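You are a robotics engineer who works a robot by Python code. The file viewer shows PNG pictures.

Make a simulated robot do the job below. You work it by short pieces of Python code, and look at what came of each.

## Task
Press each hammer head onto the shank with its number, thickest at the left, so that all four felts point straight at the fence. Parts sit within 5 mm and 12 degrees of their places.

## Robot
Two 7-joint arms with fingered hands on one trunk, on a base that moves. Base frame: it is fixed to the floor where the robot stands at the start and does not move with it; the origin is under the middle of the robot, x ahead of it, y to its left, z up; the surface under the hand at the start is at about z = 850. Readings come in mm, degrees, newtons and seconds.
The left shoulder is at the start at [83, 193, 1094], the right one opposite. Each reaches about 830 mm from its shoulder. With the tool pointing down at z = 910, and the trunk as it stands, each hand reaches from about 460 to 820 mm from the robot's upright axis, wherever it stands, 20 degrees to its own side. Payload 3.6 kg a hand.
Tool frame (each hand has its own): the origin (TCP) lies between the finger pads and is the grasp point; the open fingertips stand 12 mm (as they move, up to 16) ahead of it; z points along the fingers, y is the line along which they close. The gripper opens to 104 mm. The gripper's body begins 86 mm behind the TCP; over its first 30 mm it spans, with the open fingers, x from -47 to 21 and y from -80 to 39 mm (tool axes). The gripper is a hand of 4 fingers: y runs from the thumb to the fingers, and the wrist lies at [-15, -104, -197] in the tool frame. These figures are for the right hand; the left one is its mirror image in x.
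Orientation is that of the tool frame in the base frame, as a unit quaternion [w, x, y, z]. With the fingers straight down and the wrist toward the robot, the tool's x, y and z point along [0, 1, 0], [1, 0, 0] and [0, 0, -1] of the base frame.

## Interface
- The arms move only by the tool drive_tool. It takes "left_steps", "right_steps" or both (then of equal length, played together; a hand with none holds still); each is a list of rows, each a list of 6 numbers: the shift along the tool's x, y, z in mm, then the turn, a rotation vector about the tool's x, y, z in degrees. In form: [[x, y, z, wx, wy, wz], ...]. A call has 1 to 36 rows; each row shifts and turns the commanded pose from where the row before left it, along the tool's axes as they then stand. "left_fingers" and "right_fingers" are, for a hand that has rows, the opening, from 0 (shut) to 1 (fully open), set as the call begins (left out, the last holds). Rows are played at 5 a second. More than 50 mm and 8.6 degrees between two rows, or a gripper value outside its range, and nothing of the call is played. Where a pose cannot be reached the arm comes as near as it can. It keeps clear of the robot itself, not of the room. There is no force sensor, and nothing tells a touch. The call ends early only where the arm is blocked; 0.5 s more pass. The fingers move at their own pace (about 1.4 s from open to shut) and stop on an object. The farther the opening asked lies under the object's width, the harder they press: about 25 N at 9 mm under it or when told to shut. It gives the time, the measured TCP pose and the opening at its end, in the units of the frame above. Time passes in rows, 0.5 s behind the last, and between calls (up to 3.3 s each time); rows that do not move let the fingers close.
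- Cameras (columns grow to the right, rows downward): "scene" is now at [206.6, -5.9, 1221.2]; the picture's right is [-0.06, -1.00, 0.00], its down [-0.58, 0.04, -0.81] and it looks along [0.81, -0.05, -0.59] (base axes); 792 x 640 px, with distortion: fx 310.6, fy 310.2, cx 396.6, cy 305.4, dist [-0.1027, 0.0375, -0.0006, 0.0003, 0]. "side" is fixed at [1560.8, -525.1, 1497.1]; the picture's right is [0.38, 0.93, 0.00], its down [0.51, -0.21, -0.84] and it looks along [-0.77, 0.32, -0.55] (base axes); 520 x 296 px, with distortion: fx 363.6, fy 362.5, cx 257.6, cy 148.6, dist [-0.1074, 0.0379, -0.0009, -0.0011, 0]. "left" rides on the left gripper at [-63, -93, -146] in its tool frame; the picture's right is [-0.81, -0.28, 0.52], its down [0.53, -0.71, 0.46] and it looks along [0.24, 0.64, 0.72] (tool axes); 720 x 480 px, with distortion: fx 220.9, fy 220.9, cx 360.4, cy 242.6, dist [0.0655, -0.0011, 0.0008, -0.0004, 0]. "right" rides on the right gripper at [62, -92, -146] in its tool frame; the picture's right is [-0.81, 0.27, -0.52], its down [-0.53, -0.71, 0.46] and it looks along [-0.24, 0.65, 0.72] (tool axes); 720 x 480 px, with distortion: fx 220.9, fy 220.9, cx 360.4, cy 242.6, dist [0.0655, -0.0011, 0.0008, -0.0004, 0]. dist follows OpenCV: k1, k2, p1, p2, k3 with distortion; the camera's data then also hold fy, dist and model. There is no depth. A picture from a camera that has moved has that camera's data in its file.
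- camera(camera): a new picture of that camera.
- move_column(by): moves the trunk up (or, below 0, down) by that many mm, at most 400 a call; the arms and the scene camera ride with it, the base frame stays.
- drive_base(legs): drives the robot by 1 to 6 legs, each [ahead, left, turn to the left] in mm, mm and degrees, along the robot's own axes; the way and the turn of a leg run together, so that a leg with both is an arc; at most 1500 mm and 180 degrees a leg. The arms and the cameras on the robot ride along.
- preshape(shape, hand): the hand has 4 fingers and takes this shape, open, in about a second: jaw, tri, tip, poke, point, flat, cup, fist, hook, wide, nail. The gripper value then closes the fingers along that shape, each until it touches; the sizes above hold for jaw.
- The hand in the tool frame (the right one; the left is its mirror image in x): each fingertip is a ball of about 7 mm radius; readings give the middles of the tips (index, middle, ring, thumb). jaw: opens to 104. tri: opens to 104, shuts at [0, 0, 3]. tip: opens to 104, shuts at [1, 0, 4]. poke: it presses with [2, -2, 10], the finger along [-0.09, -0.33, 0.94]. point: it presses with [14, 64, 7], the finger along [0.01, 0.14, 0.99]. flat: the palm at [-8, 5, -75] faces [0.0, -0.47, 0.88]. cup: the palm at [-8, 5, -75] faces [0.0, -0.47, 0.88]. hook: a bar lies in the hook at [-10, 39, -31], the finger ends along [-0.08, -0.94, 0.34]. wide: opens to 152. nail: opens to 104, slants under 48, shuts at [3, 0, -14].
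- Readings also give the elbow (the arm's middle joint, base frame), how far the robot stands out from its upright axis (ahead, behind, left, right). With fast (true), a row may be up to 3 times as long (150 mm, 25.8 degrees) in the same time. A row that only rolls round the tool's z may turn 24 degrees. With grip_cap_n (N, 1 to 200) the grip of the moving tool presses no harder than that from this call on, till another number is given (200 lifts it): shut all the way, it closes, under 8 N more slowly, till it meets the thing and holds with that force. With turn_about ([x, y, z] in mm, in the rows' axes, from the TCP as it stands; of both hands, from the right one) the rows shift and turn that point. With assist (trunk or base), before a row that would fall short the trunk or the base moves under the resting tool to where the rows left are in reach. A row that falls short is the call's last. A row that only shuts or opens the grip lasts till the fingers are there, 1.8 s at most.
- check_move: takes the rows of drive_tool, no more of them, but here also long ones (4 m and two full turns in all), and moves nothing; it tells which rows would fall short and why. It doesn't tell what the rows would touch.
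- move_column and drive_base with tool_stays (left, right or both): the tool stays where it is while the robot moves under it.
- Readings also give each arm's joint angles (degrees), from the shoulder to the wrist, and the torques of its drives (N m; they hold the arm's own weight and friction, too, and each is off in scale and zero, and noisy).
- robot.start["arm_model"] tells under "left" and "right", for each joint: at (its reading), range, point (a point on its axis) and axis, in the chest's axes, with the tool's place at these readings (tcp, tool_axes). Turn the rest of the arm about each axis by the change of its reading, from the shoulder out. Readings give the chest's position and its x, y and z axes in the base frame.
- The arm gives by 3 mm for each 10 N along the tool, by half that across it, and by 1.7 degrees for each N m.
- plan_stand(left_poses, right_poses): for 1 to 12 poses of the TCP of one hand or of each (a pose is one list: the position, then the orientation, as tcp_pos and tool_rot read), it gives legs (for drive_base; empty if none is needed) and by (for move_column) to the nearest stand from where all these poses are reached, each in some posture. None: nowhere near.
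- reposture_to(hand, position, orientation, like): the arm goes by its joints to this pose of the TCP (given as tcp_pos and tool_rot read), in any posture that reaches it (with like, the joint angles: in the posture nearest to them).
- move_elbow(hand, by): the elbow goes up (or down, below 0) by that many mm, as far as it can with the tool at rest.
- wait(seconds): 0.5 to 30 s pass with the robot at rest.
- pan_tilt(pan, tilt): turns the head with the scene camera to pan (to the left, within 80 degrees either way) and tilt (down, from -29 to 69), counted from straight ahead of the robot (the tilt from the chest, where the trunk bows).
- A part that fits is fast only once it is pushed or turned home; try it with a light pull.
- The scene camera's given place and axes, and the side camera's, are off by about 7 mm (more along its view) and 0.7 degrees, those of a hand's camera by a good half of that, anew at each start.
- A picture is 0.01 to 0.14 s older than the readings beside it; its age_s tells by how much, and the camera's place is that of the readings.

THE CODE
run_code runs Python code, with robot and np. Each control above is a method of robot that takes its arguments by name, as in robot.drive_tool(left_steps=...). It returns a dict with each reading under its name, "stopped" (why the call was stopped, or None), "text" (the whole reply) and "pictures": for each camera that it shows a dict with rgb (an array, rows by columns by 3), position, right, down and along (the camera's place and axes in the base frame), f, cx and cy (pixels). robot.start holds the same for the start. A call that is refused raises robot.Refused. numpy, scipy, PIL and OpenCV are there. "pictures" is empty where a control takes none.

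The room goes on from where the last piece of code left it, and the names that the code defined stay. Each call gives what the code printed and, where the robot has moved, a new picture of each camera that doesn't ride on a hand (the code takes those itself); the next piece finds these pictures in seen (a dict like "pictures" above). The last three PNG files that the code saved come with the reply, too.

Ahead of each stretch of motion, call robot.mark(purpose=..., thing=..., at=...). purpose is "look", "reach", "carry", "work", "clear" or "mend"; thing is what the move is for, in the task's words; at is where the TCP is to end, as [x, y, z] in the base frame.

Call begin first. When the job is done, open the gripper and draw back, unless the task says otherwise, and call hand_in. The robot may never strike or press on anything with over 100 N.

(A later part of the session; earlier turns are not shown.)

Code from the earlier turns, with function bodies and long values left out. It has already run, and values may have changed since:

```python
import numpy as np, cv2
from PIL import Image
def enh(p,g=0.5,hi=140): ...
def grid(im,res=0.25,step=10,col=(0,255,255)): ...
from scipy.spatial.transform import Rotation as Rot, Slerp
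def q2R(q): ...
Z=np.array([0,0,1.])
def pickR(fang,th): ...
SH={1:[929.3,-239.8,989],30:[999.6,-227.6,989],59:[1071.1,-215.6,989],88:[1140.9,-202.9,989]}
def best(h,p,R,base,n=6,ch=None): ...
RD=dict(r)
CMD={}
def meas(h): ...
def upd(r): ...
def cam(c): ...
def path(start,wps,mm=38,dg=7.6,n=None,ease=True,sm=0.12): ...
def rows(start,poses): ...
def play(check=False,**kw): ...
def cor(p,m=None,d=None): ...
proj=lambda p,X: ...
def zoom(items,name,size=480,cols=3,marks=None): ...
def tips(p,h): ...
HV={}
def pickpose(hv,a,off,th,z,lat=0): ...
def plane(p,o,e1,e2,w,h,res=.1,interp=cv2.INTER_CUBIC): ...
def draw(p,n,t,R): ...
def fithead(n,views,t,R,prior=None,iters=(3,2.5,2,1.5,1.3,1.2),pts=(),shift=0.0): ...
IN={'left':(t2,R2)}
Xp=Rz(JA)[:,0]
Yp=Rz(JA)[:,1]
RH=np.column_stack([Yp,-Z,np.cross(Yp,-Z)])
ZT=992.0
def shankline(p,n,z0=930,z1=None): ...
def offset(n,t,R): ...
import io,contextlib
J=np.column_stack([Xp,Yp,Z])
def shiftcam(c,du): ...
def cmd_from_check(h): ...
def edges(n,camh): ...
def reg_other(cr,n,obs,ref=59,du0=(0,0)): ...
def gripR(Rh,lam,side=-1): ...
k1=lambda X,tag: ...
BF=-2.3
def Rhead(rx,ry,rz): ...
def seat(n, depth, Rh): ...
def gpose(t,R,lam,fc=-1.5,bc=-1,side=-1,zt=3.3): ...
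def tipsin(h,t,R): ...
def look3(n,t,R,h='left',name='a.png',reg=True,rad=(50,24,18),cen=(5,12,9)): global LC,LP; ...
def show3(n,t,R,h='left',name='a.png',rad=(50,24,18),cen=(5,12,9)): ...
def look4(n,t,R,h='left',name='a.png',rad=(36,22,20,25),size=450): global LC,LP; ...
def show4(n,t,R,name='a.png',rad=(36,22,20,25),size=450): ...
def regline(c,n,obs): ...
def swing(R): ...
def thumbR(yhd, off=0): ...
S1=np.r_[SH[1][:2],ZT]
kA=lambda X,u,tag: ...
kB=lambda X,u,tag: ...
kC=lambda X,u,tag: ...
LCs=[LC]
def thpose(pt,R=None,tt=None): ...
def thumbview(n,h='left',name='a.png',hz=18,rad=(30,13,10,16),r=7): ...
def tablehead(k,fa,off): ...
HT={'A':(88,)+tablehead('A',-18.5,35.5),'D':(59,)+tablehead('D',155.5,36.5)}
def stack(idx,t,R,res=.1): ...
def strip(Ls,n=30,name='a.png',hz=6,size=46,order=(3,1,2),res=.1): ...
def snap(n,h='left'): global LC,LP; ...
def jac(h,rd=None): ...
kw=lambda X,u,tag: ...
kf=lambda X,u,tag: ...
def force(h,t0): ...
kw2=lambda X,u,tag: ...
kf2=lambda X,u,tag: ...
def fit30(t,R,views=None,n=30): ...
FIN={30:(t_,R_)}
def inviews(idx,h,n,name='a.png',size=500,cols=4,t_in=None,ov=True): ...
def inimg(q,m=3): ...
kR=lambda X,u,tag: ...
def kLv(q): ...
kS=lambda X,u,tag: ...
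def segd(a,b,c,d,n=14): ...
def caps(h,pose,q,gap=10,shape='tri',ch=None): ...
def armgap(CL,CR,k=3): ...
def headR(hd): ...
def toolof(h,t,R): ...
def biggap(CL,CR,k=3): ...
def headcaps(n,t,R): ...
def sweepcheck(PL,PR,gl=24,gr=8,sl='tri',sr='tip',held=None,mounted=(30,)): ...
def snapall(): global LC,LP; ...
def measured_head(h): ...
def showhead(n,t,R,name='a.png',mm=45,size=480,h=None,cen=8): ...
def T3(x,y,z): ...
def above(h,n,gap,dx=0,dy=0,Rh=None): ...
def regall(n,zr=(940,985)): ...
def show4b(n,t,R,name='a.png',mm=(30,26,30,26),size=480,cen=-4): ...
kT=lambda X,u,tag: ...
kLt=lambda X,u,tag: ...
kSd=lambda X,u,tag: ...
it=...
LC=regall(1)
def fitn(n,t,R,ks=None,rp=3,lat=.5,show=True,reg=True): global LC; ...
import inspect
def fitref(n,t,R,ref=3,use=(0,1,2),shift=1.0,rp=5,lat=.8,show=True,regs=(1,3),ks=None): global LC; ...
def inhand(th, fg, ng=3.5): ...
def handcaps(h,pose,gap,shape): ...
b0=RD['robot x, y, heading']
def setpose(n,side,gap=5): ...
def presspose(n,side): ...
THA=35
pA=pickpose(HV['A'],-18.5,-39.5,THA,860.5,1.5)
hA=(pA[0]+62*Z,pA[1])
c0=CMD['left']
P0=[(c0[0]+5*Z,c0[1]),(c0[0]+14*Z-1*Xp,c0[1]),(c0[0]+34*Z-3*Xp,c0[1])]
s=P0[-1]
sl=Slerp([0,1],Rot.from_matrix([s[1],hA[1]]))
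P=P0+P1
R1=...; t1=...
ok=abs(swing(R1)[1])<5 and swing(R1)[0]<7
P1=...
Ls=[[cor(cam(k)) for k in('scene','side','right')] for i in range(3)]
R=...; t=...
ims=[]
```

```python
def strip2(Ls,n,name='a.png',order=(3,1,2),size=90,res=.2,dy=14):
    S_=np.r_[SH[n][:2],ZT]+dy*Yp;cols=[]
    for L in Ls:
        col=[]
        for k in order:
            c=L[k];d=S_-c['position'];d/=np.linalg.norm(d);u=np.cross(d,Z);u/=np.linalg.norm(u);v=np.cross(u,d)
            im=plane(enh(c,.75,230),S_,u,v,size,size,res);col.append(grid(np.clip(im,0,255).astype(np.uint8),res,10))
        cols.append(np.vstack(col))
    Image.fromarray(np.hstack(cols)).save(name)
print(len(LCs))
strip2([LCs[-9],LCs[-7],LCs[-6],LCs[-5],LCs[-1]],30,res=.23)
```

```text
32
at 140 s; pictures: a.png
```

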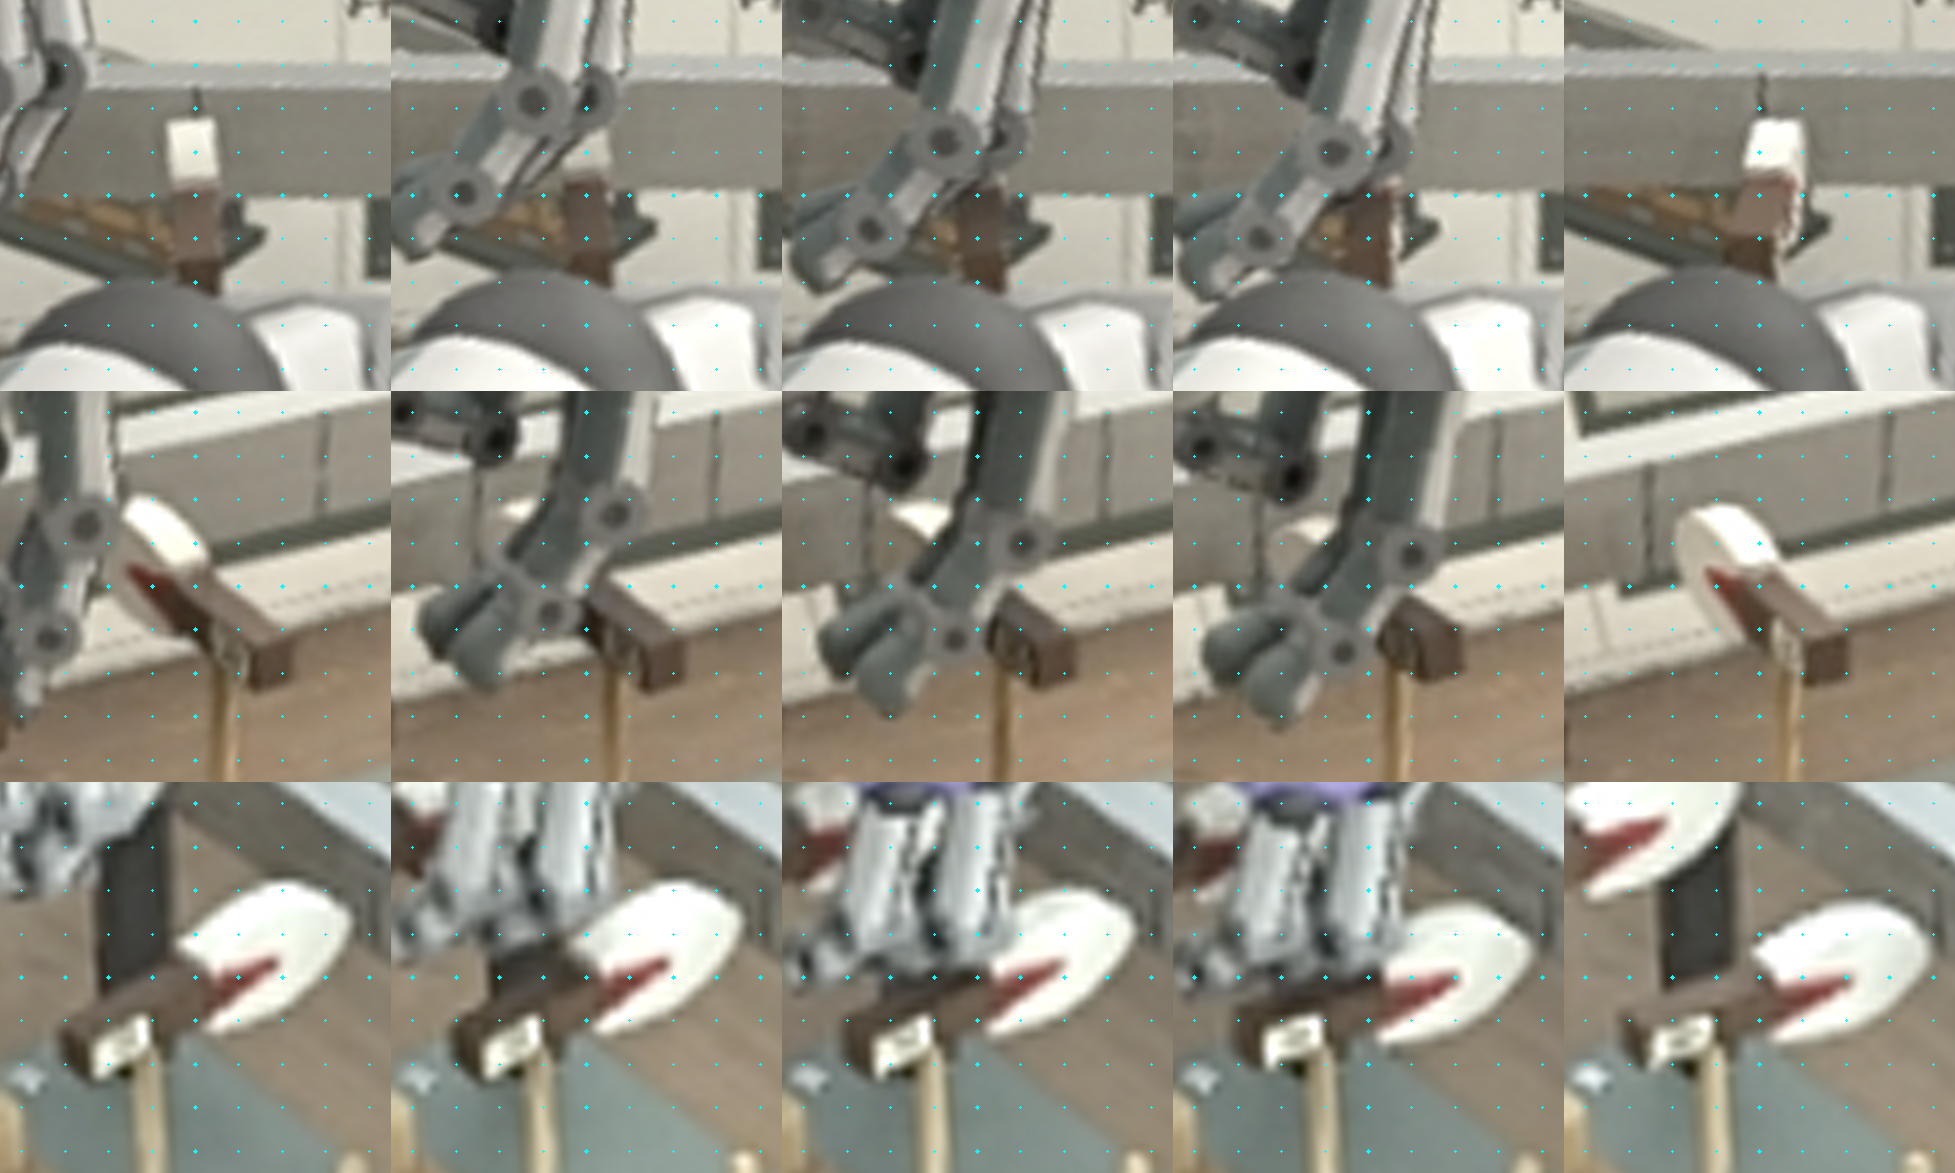

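```python
L=LCs[-6];S_=np.r_[SH[30][:2],ZT]+14*Yp
def tileray(c,px,py,res=.23,size=90):
    d=S_-c['position'];d/=np.linalg.norm(d);u=np.cross(d,Z);u/=np.linalg.norm(u);v=np.cross(u,d)
    X=S_+u*(px*res-size/2)+v*(size/2-py*res);r=X-c['position'];return c['position'],r/np.linalg.norm(r)
def tri2(rs):
    A=sum(np.eye(3)-np.outer(d,d) for o,d in rs);b=sum((np.eye(3)-np.outer(d,d))@o for o,d in rs);X=np.linalg.solve(A,b)
    return X,[np.linalg.norm(np.cross(X-o,d)) for o,d in rs]
rd=L[0]['rd'];tp_=np.array(rd['left_tcp_pos']);Rt_=q2R(rd['left_tool_rot'])
for nm,a,b in [('iDIP',(872-782,228),(955-782,639-391)),('iPIP',(944-782,140),(1026-782,543-391))]:
    X,e=tri2([tileray(L[3],*a),tileray(L[1],*b)]);print(nm,(Rt_.T@(X-tp_)).round(1),np.round(e,1),((X-S1)@J).round(1))
o,d=tileray(L[3],1005-782,135)
for x in (9,14):
    s_=((x-(Rt_.T@(o-tp_))[0])/(Rt_.T@d)[0]);X=o+s_*d;print('mPIP',(Rt_.T@(X-tp_)).round(1),((X-S1)@J).round(1))
print(((L[3]['position']-S1)@J).round(0))
# head 30 now
best_=[]
for pit,rol,yw in [(-6,0,-5),(-4,3,-8),(-8,-3,-3)]:
    R0=Rhead(pit,rol,yw);t,R=fitref(30,seat(30,9.2,R0),R0,ref=1,use=(2,3),regs=(1,2),ks=(None,kf,kw,kw),shift=1.0,show=False)
it=[]
for c,m in zip(LC[1:],(45,45,45)):
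    X=t+R@[12,0,0];dep=(X-c['position'])@c['along'];it.append((enh(c,.7,225),proj(c,X)[0],c['f']/dep*m))
zoom(it+[(a,b,c,draw(a,30,t,R)+shankline(a,30,930)) for a,b,c in it],'a.png',560,3)
```

```text
iDIP [-15.5  25.1  -8.6] [0.6 0.6] [ 47.5 -15.9   5.4]
iPIP [-18.8  31.8 -33.6] [0.3 0.3] [ 62.9 -19.2  26.3]
mPIP [  9.   47.5 -29.5] [75.9  8.7 16.8]
mPIP [ 14.   48.3 -27.8] [76.  13.7 15. ]
[  69. -340.  145.]
Traceback (most recent call last):
  File "code157", line 18, in <module>
    R0=Rhead(pit,rol,yw);t,R=fitref(30,seat(30,9.2,R0),R0,ref=1,use=(2,3),regs=(1,2),ks=(None,kf,kw,kw),shift=1.0,show=False)
                             ~~~~~~^^^^^^^^^^^^^^^^^^^^^^^^^^^^^^^^^^^^^^^^^^^^^^^^^^^^^^^^^^^^^^^^^^^^^^^^^^^^^^^^^^^^^^^^^^
  File "code147", line 5, in fitref
    with contextlib.redirect_stdout(io.StringIO()): L2=regall(n,(935,972))
                                                       ~~~~~~^^^^^^^^^^^^^
  File "code131", line 10, in regall
    w=int(round(5.6/14*112));sco=np.minimum(g[:-w],g[w:])*(ch[int(a[1]),int(a[0])]>20);j=np.argmax(sco)
                                                           ~~^^^^^^^^^^^^^^^^^^^^^
IndexError: index 799 is out of bounds for axis 1 with size 720
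at 140 s; pictures: none, as the robot has not moved
```

```python
_caps0=caps
def caps(h,pose,q,gap=10,shape='tri',ch=None):
    C=_caps0(h,pose,q,gap,shape,ch);p,R=pose;s=1 if h=='left' else -1;T=lambda v:p+R@(np.array(v,float)*[s,1,1]);o=gap/2
    x=-9.5 if shape=='tri' else -1
    pip=[x,32+(o-10)*.55,-33.6];dip=[x,25+(o-10)*.85,-8.6]
    C['f0a']=(T([x,30,-78]),T(pip),8.5);C['f0b']=(T(pip),T(dip),7.5);C['f0c']=(T(dip),T([x,7.5+o,4]),7)
    if shape=='tri':
        pip=[9.5,47.5+(o-10)*.55,-29.5];dip=[9.5,29+(o-10)*.85,-6]
        C['f1a']=(T([9.5,34,-78]),T(pip),8.5);C['f1b']=(T(pip),T(dip),7.5);C['f1c']=(T(dip),T([9.5,7.5+o,4]),7)
    return C
_regall0=regall
def regall(n,zr=(940,985)):
    global LP,LC
    LP0,LC0=LP,LC;out=[]
    for p,c in zip(LP0,LC0):
        LP,LC=[p],[c]
        try: out+=_regall0(n,zr)
        except Exception: out.append(c)
    LP,LC=LP0,LC0;return out
for pit,rol,yw in [(-6,0,-5),(-4,3,-8),(-8,-3,-3)]:
    R0=Rhead(pit,rol,yw);t,R=fitref(30,seat(30,9.2,R0),R0,ref=1,use=(2,3),regs=(1,2),ks=(None,kf,kw,kw),shift=1.0,show=False)
it=[]
for c,m in zip(LC[1:],(45,45,45)):
    X=t+R@[12,0,0];dep=(X-c['position'])@c['along'];it.append((enh(c,.7,225),proj(c,X)[0],c['f']/dep*m))
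zoom(it+[(a,b,c,draw(a,30,t,R)+shankline(a,30,930)) for a,b,c in it],'a.png',560,3)
```

```text
fit n [45, 19, 14] rms 0.45 sd [0.3  0.59 0.47 0.86 1.37 0.54] shift [-0.    0.   -0.22  0.19 -0.45  0.31]
mouth dX -0.01 dY 2.37 gap -9.49 | rot about X -4.7 Y -0.5 Z -5.8
 fit n [45, 19, 14] rms 0.46 sd [0.3  0.59 0.47 0.86 1.37 0.54] shift [-0.    0.   -0.22  0.17 -0.49  0.3 ]
mouth dX -0.01 dY 2.38 gap -9.53 | rot about X -4.7 Y -0.5 Z -5.9
 fit n [45, 19, 14] rms 0.46 sd [0.3  0.59 0.47 0.86 1.36 0.54] shift [-0.    0.   -0.24  0.2  -0.44  0.3 ]
mouth dX 0.04 dY 2.31 gap -9.47 | rot about X -4.8 Y -0.9 Z -5.8
at 140 s; pictures: a.png
```

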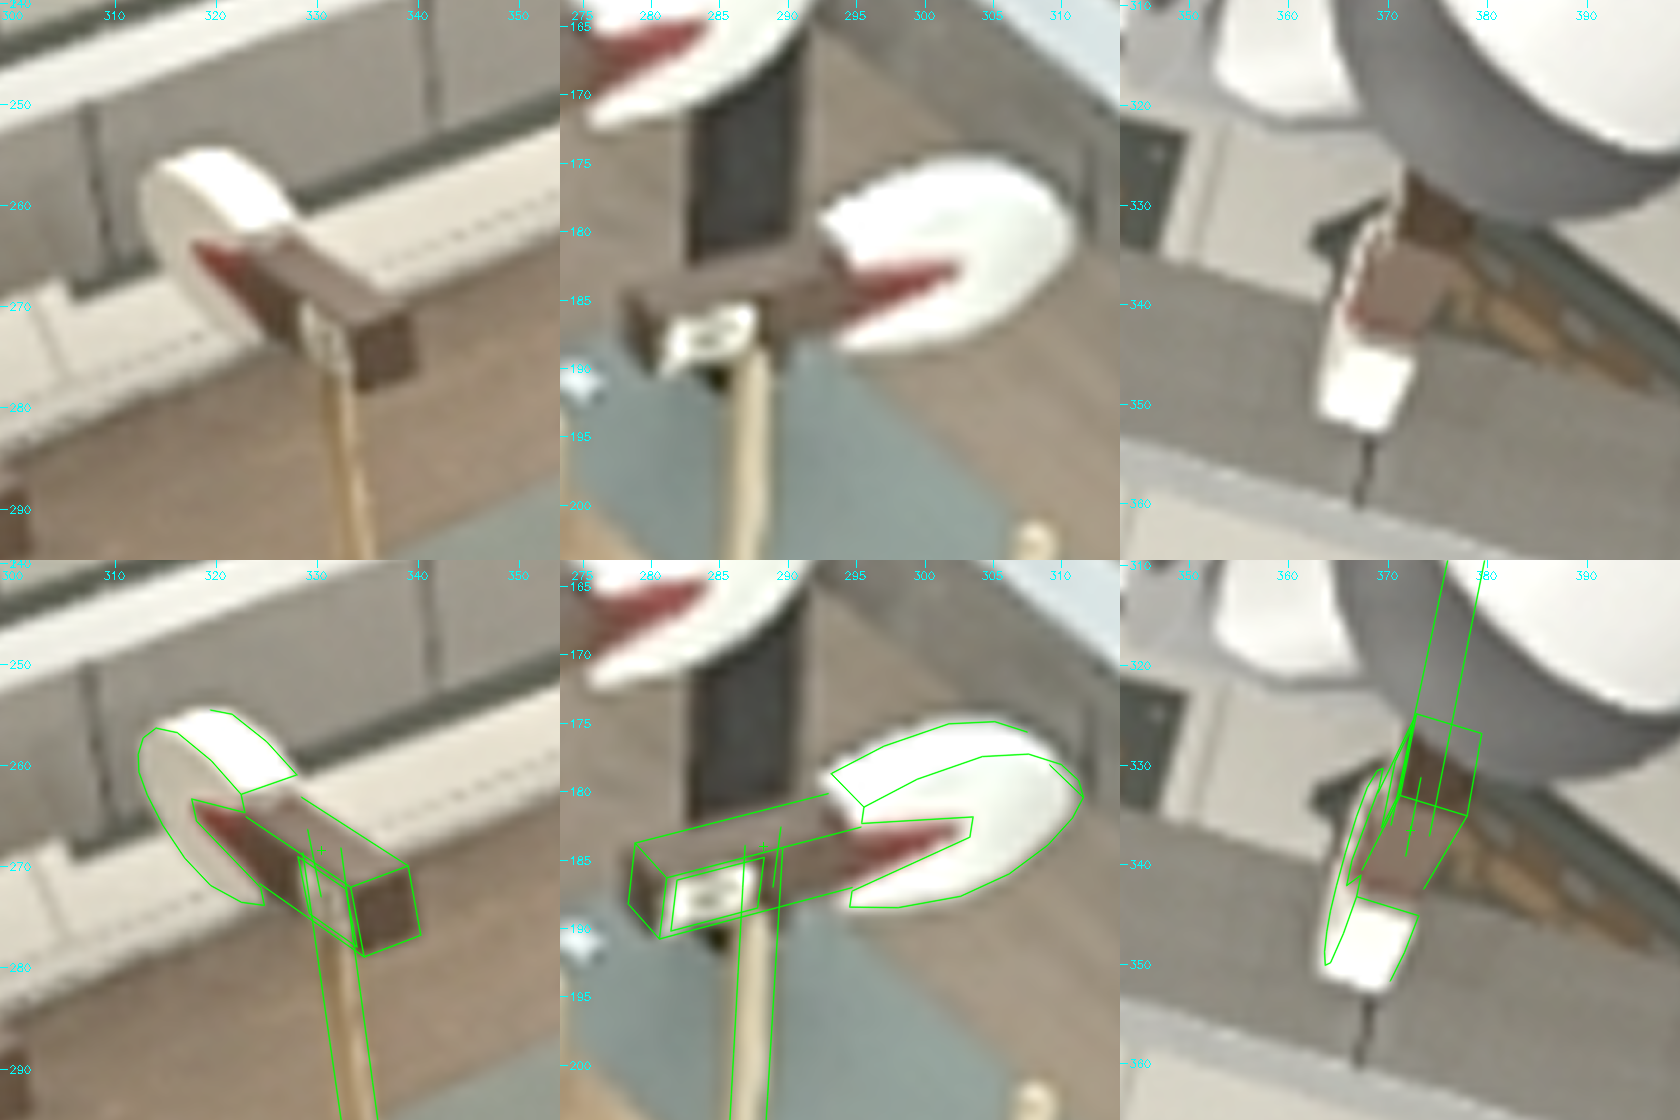

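```python
FIN[30]=(t,R);FIN[1]=(t1,R1)
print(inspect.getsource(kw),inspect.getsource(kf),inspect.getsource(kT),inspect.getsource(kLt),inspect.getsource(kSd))
cL=cor(cam('left'));cS=cor(cam('scene'))
n_,tA,RA=HT['A'];RA=np.linalg.svd(RA)[0]@np.linalg.svd(RA)[2]
flat=lambda t,R:np.r_[(t[2]-854.9)/.1,np.degrees(R[:2,2])/.1]
tA2,RA2=fithead(88,[(cL,kf)],tA,RA,prior=flat,iters=(4,3,2,1.5,1.2));print(tA2,np.degrees(np.arctan2(RA2[1,0],RA2[0,0])),tA)
it=[(enh(cL,.8,230),proj(cL,tA+12*RA[:,0])[0],45),(enh(cS,.8,230),proj(cS,tA+12*RA[:,0])[0],45)]
zoom(it+[(a,b,c,draw(a,88,tA2,RA2)) for a,b,c in it],'a.png',750,2)
```

```text
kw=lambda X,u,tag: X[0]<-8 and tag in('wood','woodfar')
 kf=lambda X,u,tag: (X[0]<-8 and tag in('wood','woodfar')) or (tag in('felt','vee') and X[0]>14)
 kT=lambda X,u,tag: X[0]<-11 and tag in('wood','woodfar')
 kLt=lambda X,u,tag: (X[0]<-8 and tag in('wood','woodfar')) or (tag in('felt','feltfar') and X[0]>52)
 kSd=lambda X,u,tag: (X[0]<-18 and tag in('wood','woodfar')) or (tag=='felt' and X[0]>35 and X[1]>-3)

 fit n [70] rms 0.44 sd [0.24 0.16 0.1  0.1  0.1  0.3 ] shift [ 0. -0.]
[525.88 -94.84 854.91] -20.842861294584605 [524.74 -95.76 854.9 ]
at 140 s; pictures: a.png
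```

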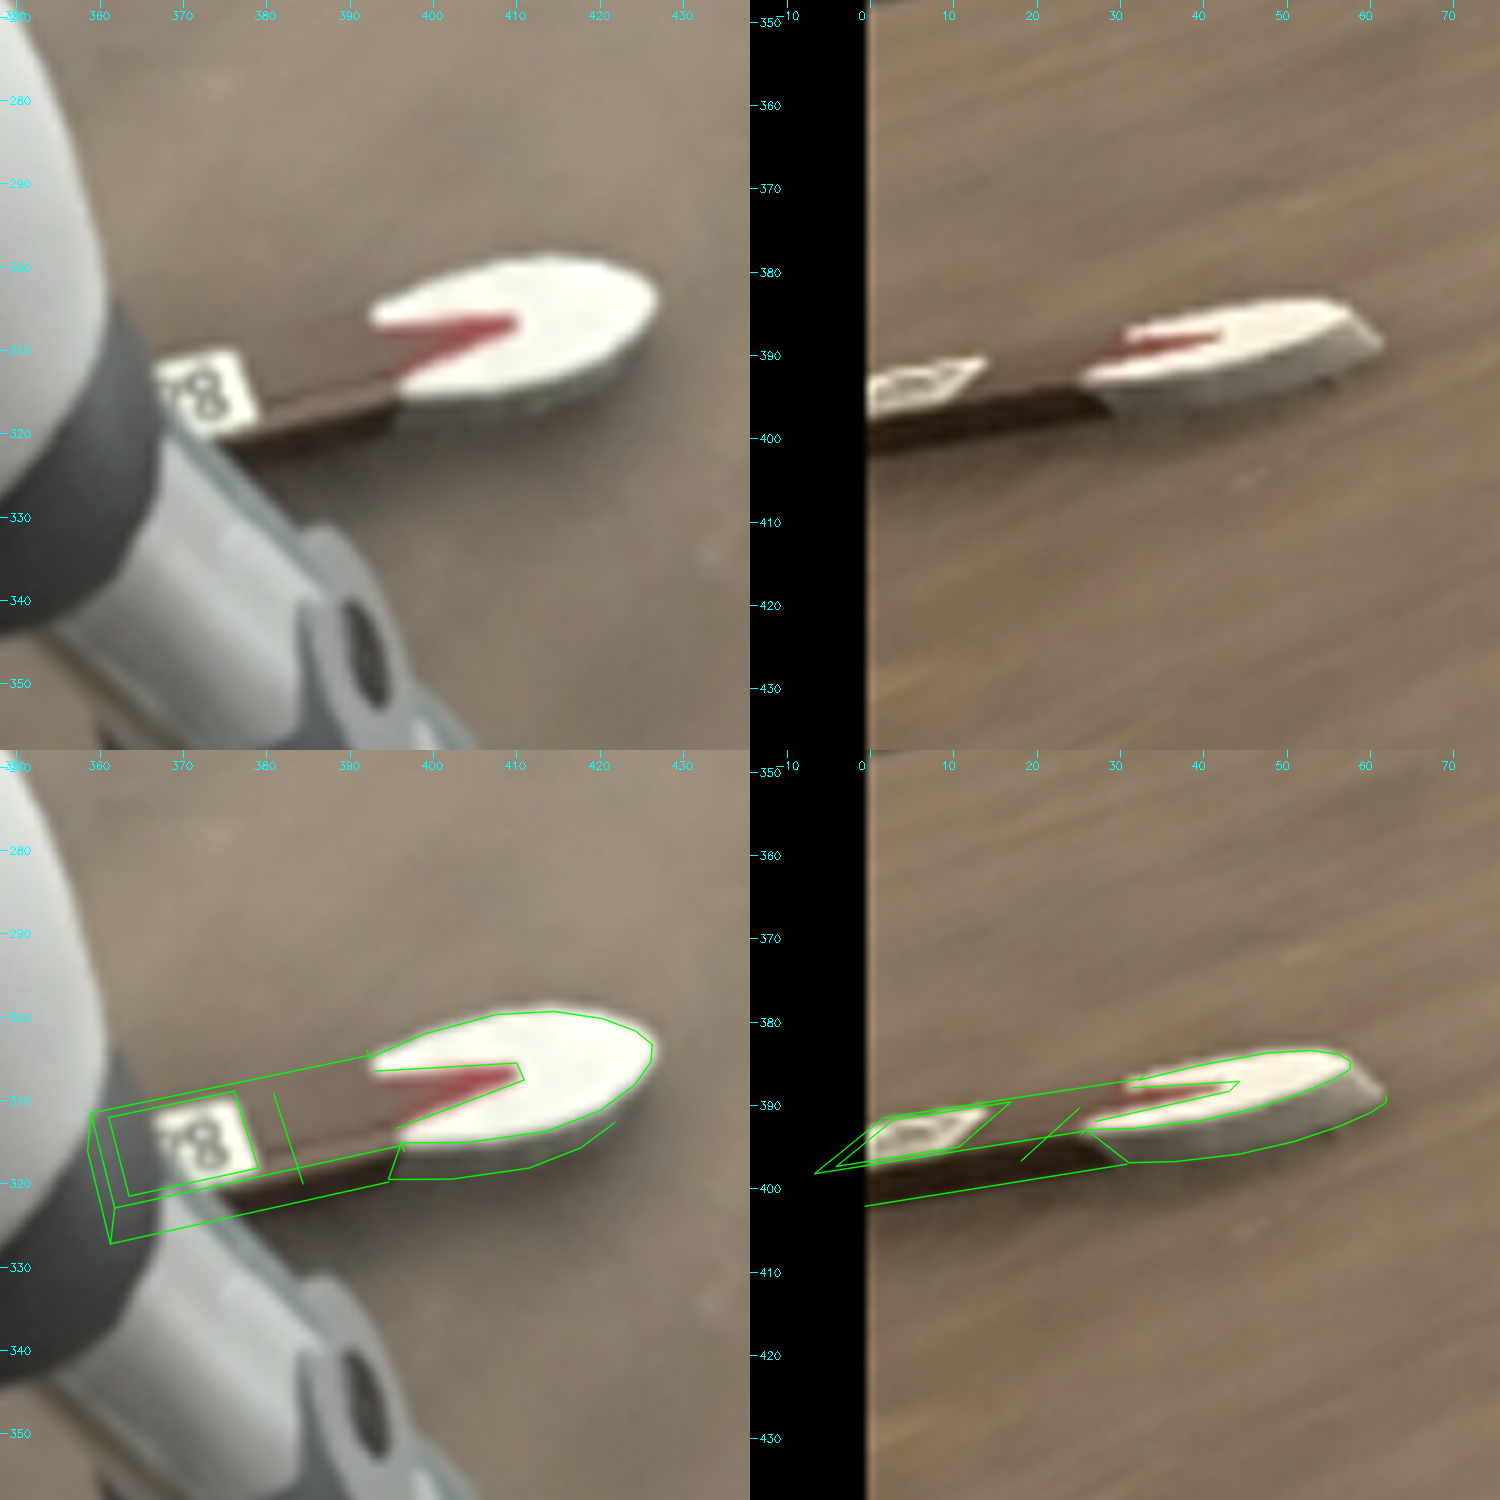

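```python
def avgcam(k,n=6):
    ps=[cam(k) for i in range(n)];p=dict(ps[0]);p['rgb']=np.mean([q['rgb'].astype(np.float32) for q in ps],0);return p
a=avgcam('left');b=avgcam('scene')
ims=[]
for p in (a,b):
    c=cor(p);c['rgb']=np.clip((p['rgb']/90.)**.7*255,0,255).astype(np.uint8)
    im1=plane(c,tA2+RA2@[-3,-6,0],RA2[:,0],RA2[:,2],50,24,.06)
    c2=cor(p);c2['rgb']=p['rgb'].astype(np.uint8)
    im2=plane(c2,tA2+RA2@[-3,0,5],RA2[:,0],RA2[:,1],50,24,.06)
    ims.append(np.hstack([np.clip(im1,0,255),np.clip(im2,0,255)]).astype(np.uint8))
Image.fromarray(np.vstack(ims)).save('a.png')
```

```text
at 140 s; pictures: a.png
```

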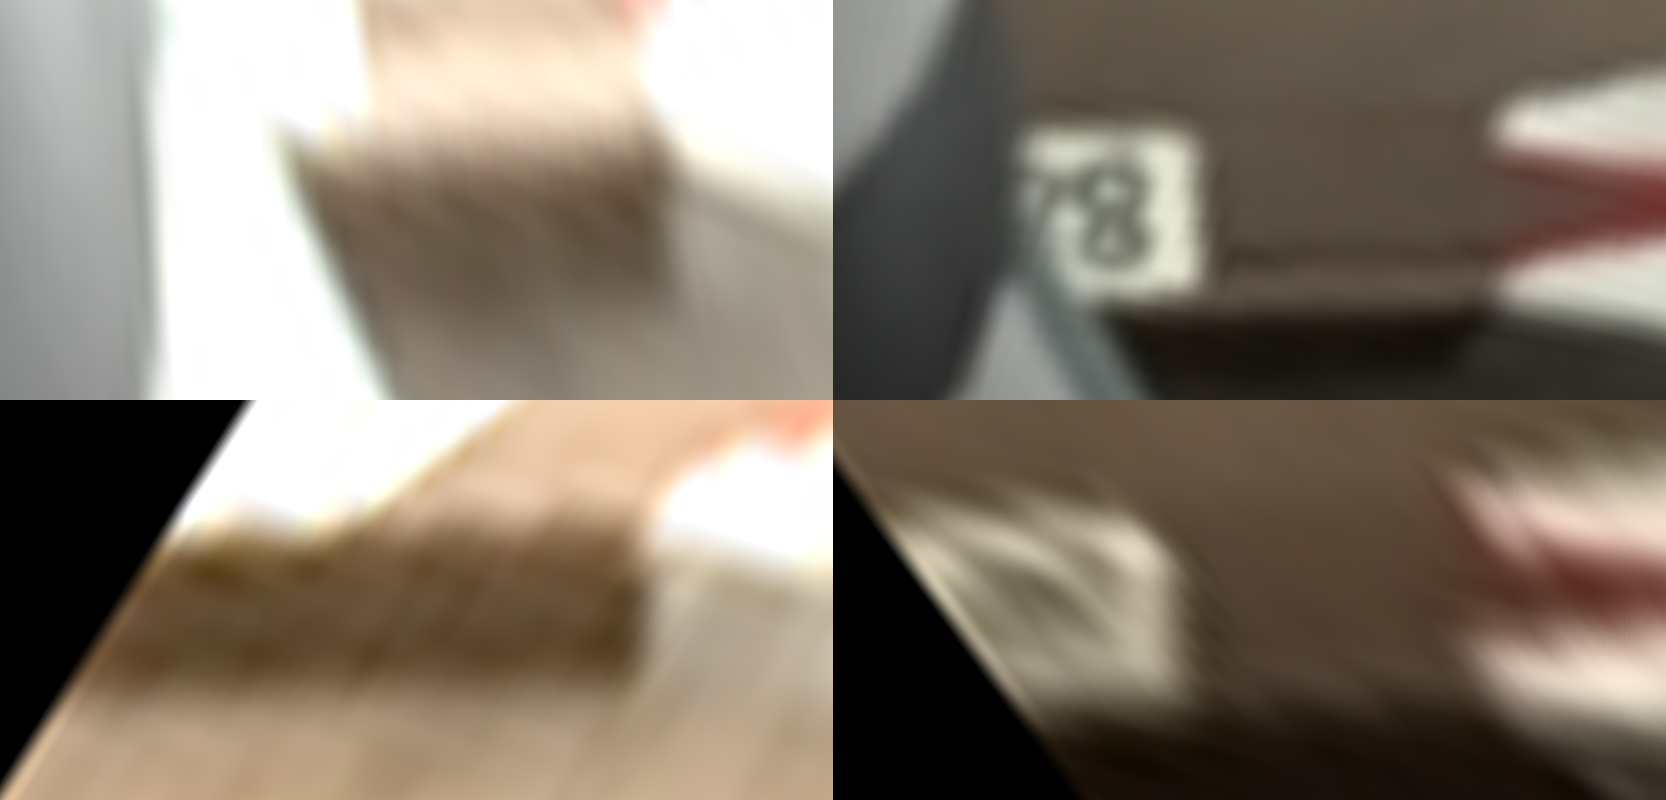

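```python
print(robot.check_move(left_steps=[[0,0,0,0,0,0]])['text'])
print(tips(LP[0],'left').round(1),CMD['left'][0],meas('left')[0])
print((np.array(RD['left_fingertips'])@CMD['left'][1].T+CMD['left'][0]).round(1))
for th in (35,):
  for fg in (-17,-18.5):
    t=np.array([0,0,1000.]);R=RH
    ti,Ri=inhand(th,fg,3);Rg=R@Ri.T;pg=t-Rg@ti
    G=handcaps('left',(pg,Rg),12,'tip');s='th %d fg %.1f:'%(th,fg)
    for lam,fc in [(-3,-1),(-3,1),(-10,1)]:
        tk=gpose(t,R,lam,fc=fc,bc=-1.5,side=1,zt=3.6)
        s+='  %s/%s'%(armgap(G,handcaps('right',tk,10,'tri'),1),armgap(G,handcaps('right',tk,25,'tri'),1))
    print(s)
```

```text
every row is in reach
left fingertips at the last pose, as now bent (base frame): [[524.0, -36.0, 916.0], [472.0, -82.0, 949.0], [452.0, -79.0, 949.0], [487.0, -144.0, 916.0]]
[[ 524.4  -36.9  917.4]
 [ 472.9  -82.6  950.1]
 [ 451.6  -79.9  950.4]
 [ 487.3 -144.6  916.9]] [505.43 -87.72 922.5 ] [504.5 -89.7 919.3]
[[ 525.4  -34.9  920.1]
 [ 474.1  -80.4  953.6]
 [ 452.9  -77.7  954.1]
 [ 488.1 -142.6  920.5]]
th 35 fg -17.0:  [(0, 'thumb', 'f0c')]/[(5, 'thumb', 'f0b')]  [(2, 'thumb', 'f0b')]/[(6, 'thumb', 'f0b')]  [(1, 'thumb', 'f0c')]/[(6, 'thumb', 'f0c')]
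th 35 fg -18.5:  [(1, 'thumb', 'f0c')]/[(6, 'thumb', 'f0b')]  [(3, 'thumb', 'f0c')]/[(7, 'thumb', 'f0b')]  [(2, 'thumb', 'f0c')]/[(7, 'thumb', 'f0c')]
at 140 s; pictures: scene, side
```

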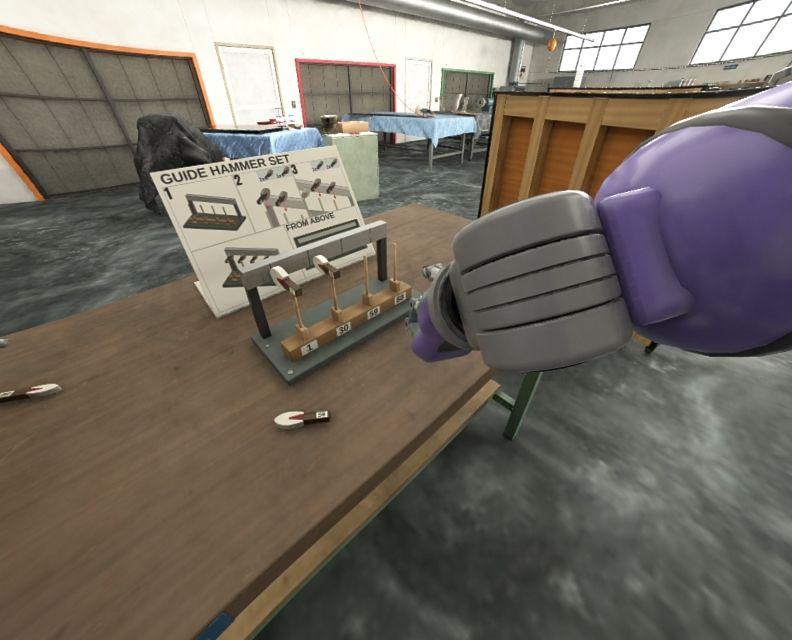

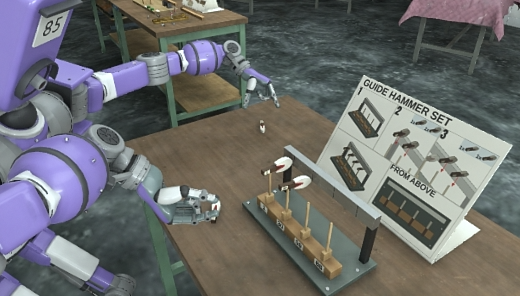

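```python
CMD['left']=cmd_from_check('left');print(CMD['left'][0])
aA=np.degrees(np.arctan2(RA2[1,0],RA2[0,0]))+0.5
Rk=pickR(aA,THA)
pA=(tA2+RA2@[-18.5,1.2,3.6]-3.4*Rk[:,2],Rk);print(pA[0])
P=path(CMD['left'],[(pA[0]+1.5*Z,Rk)],n=5)
robot.mark(purpose='reach',thing='hammer head 88',at=[float(x) for x in pA[0]])
play(left=P,left_fingers=0.32)
cL=cor(cam('left'));print(tips(cL,'left').round(1),((tips(cL,'left')-tA2)@RA2).round(1))
tA3,RA3=fithead(88,[(cL,lambda X,u,tag: tag in('felt','vee') and X[0]>14)],tA2,RA2,prior=flat,iters=(4,3,2,1.5,1.2));print(tA3,np.degrees(np.arctan2(RA3[1,0],RA3[0,0])),((tips(cL,'left')-tA3)@RA3).round(1))
it=[(enh(cL,.8,230),proj(cL,tA+5*RA[:,0])[0],60)]
zoom(it+[(a,b,c,draw(a,88,tA3,RA3)) for a,b,c in it],'a.png',750,2)
```

```text
[504.19 -88.97 918.1 ]
[507.19 -86.46 861.29]
t 141.4 rows 5 stopped None chest [782.7, -779.6, 1104.0]
left tcp [507.9 -87.3 862. ] err [ 0.71 -0.84 -0.79] ang 0.45 gap 34.9 q [102.0, 67.0, -69.0, 25.0, 134.0, -72.0, -33.0] elbow [448.7, -413.2, 1051.7] tips [-1.1, 21.1, 2.7] [-0.9, -22.4, 3.0] tq [8.28, 6.52, 1.62, -0.04, 0.91, 0.36, -0.13]
[[ 517.5  -68.4  860.3]
 [ 474.2  -79.1  896.5]
 [ 455.8  -75.6  893.7]
 [ 502.5 -109.2  860.2]] [[-17.3  21.8   5.4]
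 [-53.9  -3.7  41.6]
 [-72.4  -6.9  38.8]
 [-16.8 -21.7   5.3]]
 fit n [72] rms 0.29 sd [0.22 0.22 0.1  0.1  0.1  0.45] shift [ 0. -0.]
[525.93 -96.88 854.91] -19.629743824303976 [[-17.5  24.    5.4]
 [-54.7  -0.7  41.6]
 [-73.2  -3.5  38.8]
 [-18.  -19.5   5.3]]
at 141 s; pictures: scene, side, a.png
```

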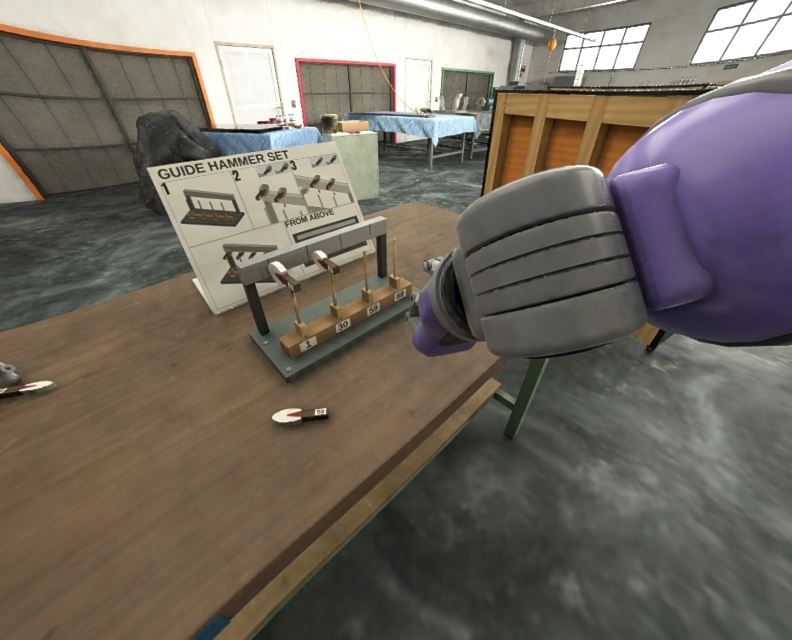

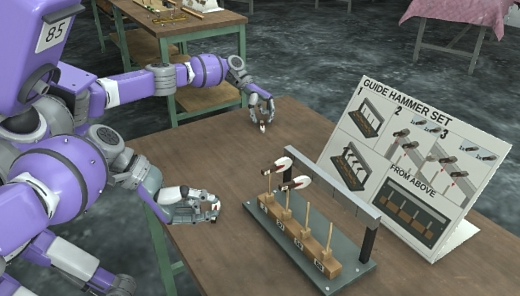

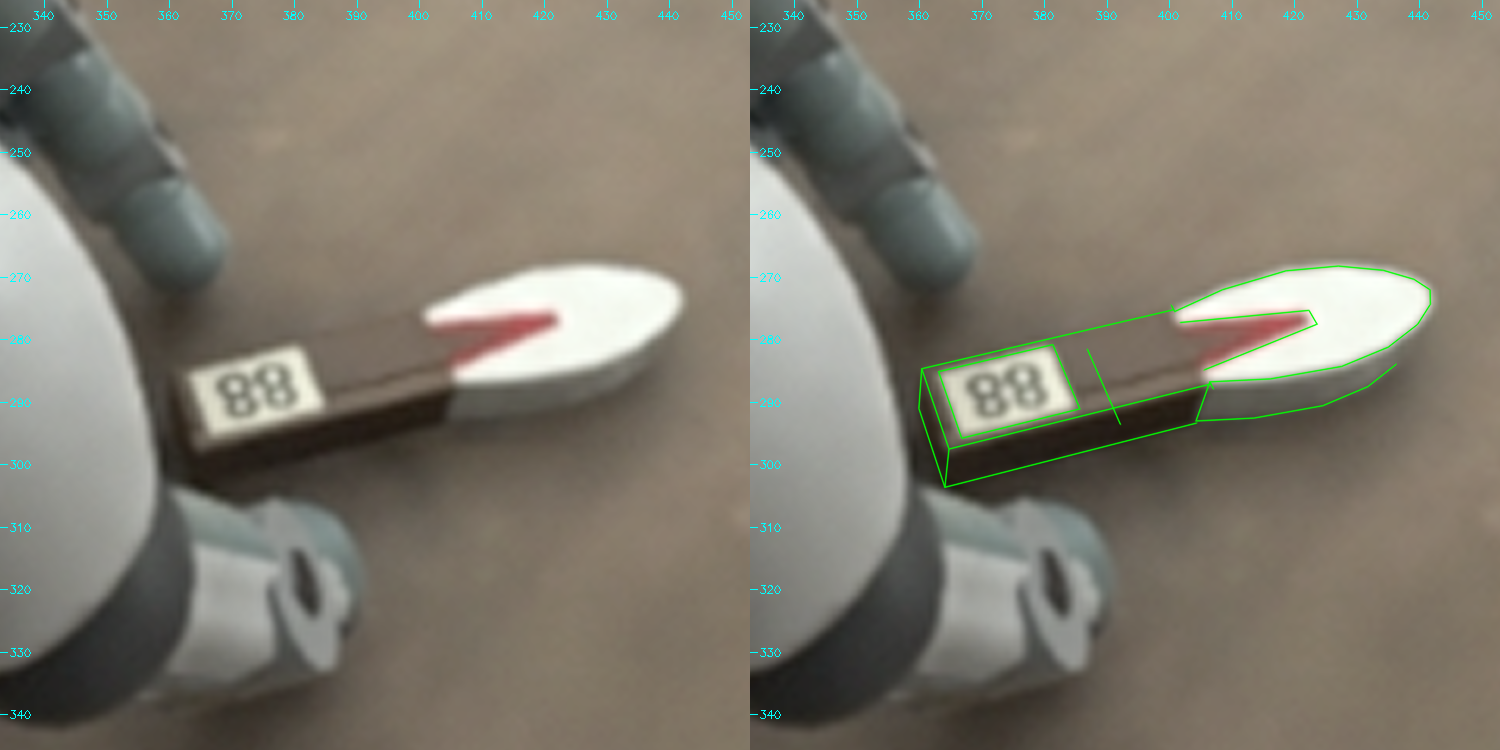

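```python
c0=CMD['left'];g=(c0[0]-2.1*Z+RA3@[-.5,-1.2,0],c0[1])
play(left=[g,g,g],left_fingers=0.0)
print(RD['left_fingertips'],RD['left_finger_gap'])
robot.mark(purpose='carry',thing='hammer head 88',at=[float(x) for x in g[0]+100*Z])
cL=cor(cam('left'))
it=[(enh(cL,.8,230),proj(cL,tA+5*RA[:,0])[0],60)]
if 7<RD['left_finger_gap']<16:
    play(left=[(g[0]+d*Z,g[1]) for d in (4,14,32,50)])
cL2=cor(cam('left'));it+=[(enh(cL2,.8,230),it[0][1],60)]
zoom(it,'a.png',750,2)
```

```text
t 142.5 rows 3 stopped None chest [782.6, -780.0, 1104.0]
left tcp [506.7 -88.1 861.8] err [ 0.38 -0.68  1.11] ang 0.30 gap 2.3 q [102.0, 68.0, -69.0, 25.0, 134.0, -72.0, -33.0] elbow [453.1, -413.9, 1048.9] tips [-1.2, 10.8, 5.6] [-1.0, -13.1, 3.9] tq [6.97, 4.69, 0.38, -0.11, 0.23, 0.09, -0.25]
[[-1.2, 10.8, 5.6], [9.5, -3.7, -46.8], [25.3, -7.2, -56.3], [-1.0, -13.1, 3.9]] 2.3
at 143 s; pictures: scene, side, a.png
```

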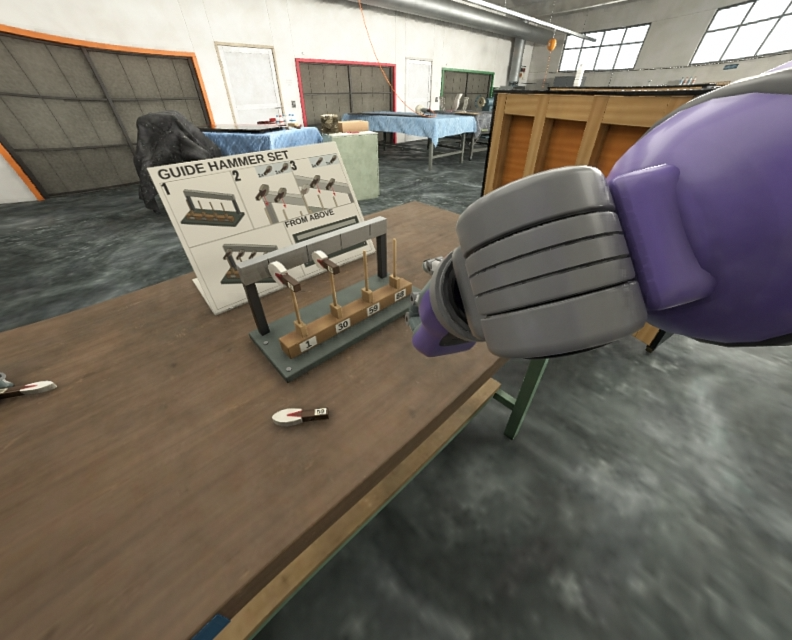

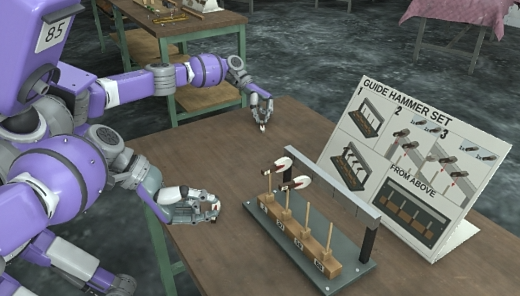

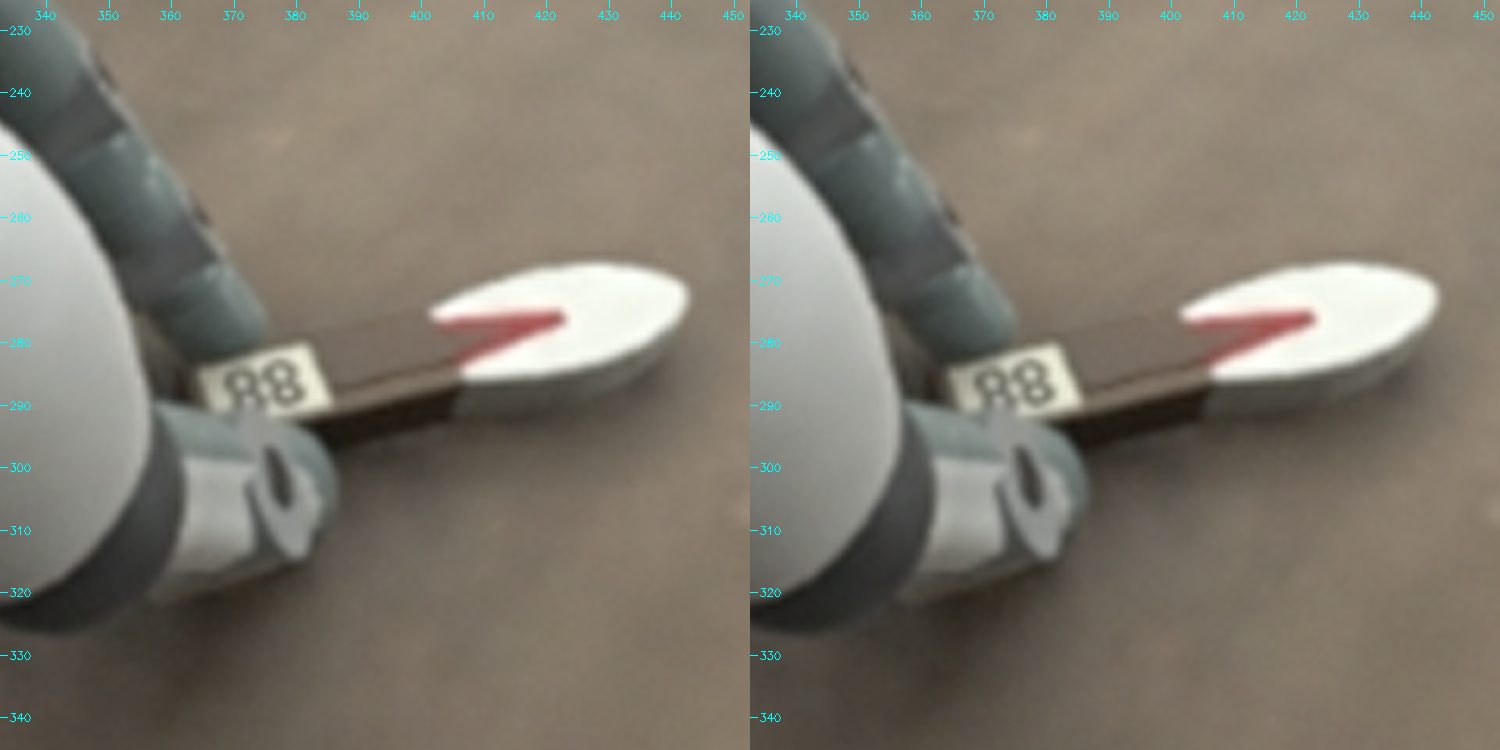

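```python
play(left=[(g[0]+d*Z,g[1]) for d in (4,14,34,66,90,100)])
print(RD['left_fingertips'],RD['left_finger_gap'])
cL2=cor(cam('left'));it=[it[0],(enh(cL2,.8,230),it[0][1],60)]
ti,Ri=inhand(THA,-18.5,3);p,Rt=meas('left')
th_,Rh_=fithead(88,[(cL2,lambda X,u,tag: (tag in('felt','vee') and X[0]>14) or (tag in('wood','woodfar') and X[0]>-5))],p+Rt@ti,Rt@Ri,prior=lambda t,R:np.r_[((Rt.T@(t+R@[-18.5,0,3]-p))-[-1,-1,4.3])/1.5,np.degrees(Rot.from_matrix(R@(Rt@Ri).T).as_rotvec())/4],iters=(4,3,2,1.5,1.2))
IN['left']=(Rt.T@(th_-p),Rt.T@Rh_);print(IN['left'],np.degrees(Rot.from_matrix(Ri.T@IN['left'][1]).as_rotvec()),((tips(cL2,'left')-th_)@Rh_).round(1))
zoom(it+[(it[1][0],it[1][1],60,draw(it[1][0],88,th_,Rh_))],'a.png',600,3)
```

```text
t 144.2 rows 6 stopped None chest [782.6, -779.5, 1104.0]
left tcp [505.4 -87.7 960.9] err [-0.92 -0.28  0.21] ang 0.37 gap 4.9 q [117.0, 71.0, -68.0, 31.0, 121.0, -79.0, -22.0] elbow [437.7, -415.3, 1091.4] tips [-1.4, 9.2, 4.7] [-2.9, -12.2, 3.3] tq [8.65, 0.48, 1.78, 0.35, 1.02, 0.36, -0.21]
[[-1.4, 9.2, 4.7], [8.0, -3.3, -58.1], [24.6, -4.2, -66.3], [-2.9, -12.2, 3.3]] 4.9
 fit n [107] rms 0.28 sd [0.77 0.35 0.93 0.87 1.15 0.72] shift [-0.  0.]
(array([-14.13,  -0.07,  17.21]), array([[-0.82,  0.1 , -0.56],
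       [ 0.05,  0.99,  0.1 ],
       [ 0.56,  0.05, -0.82]])) [-5.56 -0.69  2.94] [[-17.1   9.8   4.1]
 [-60.9  -4.9  49.3]
 [-79.3  -4.6  46.7]
 [-17.7 -11.7   4. ]]
at 144 s; pictures: scene, side, a.png
```

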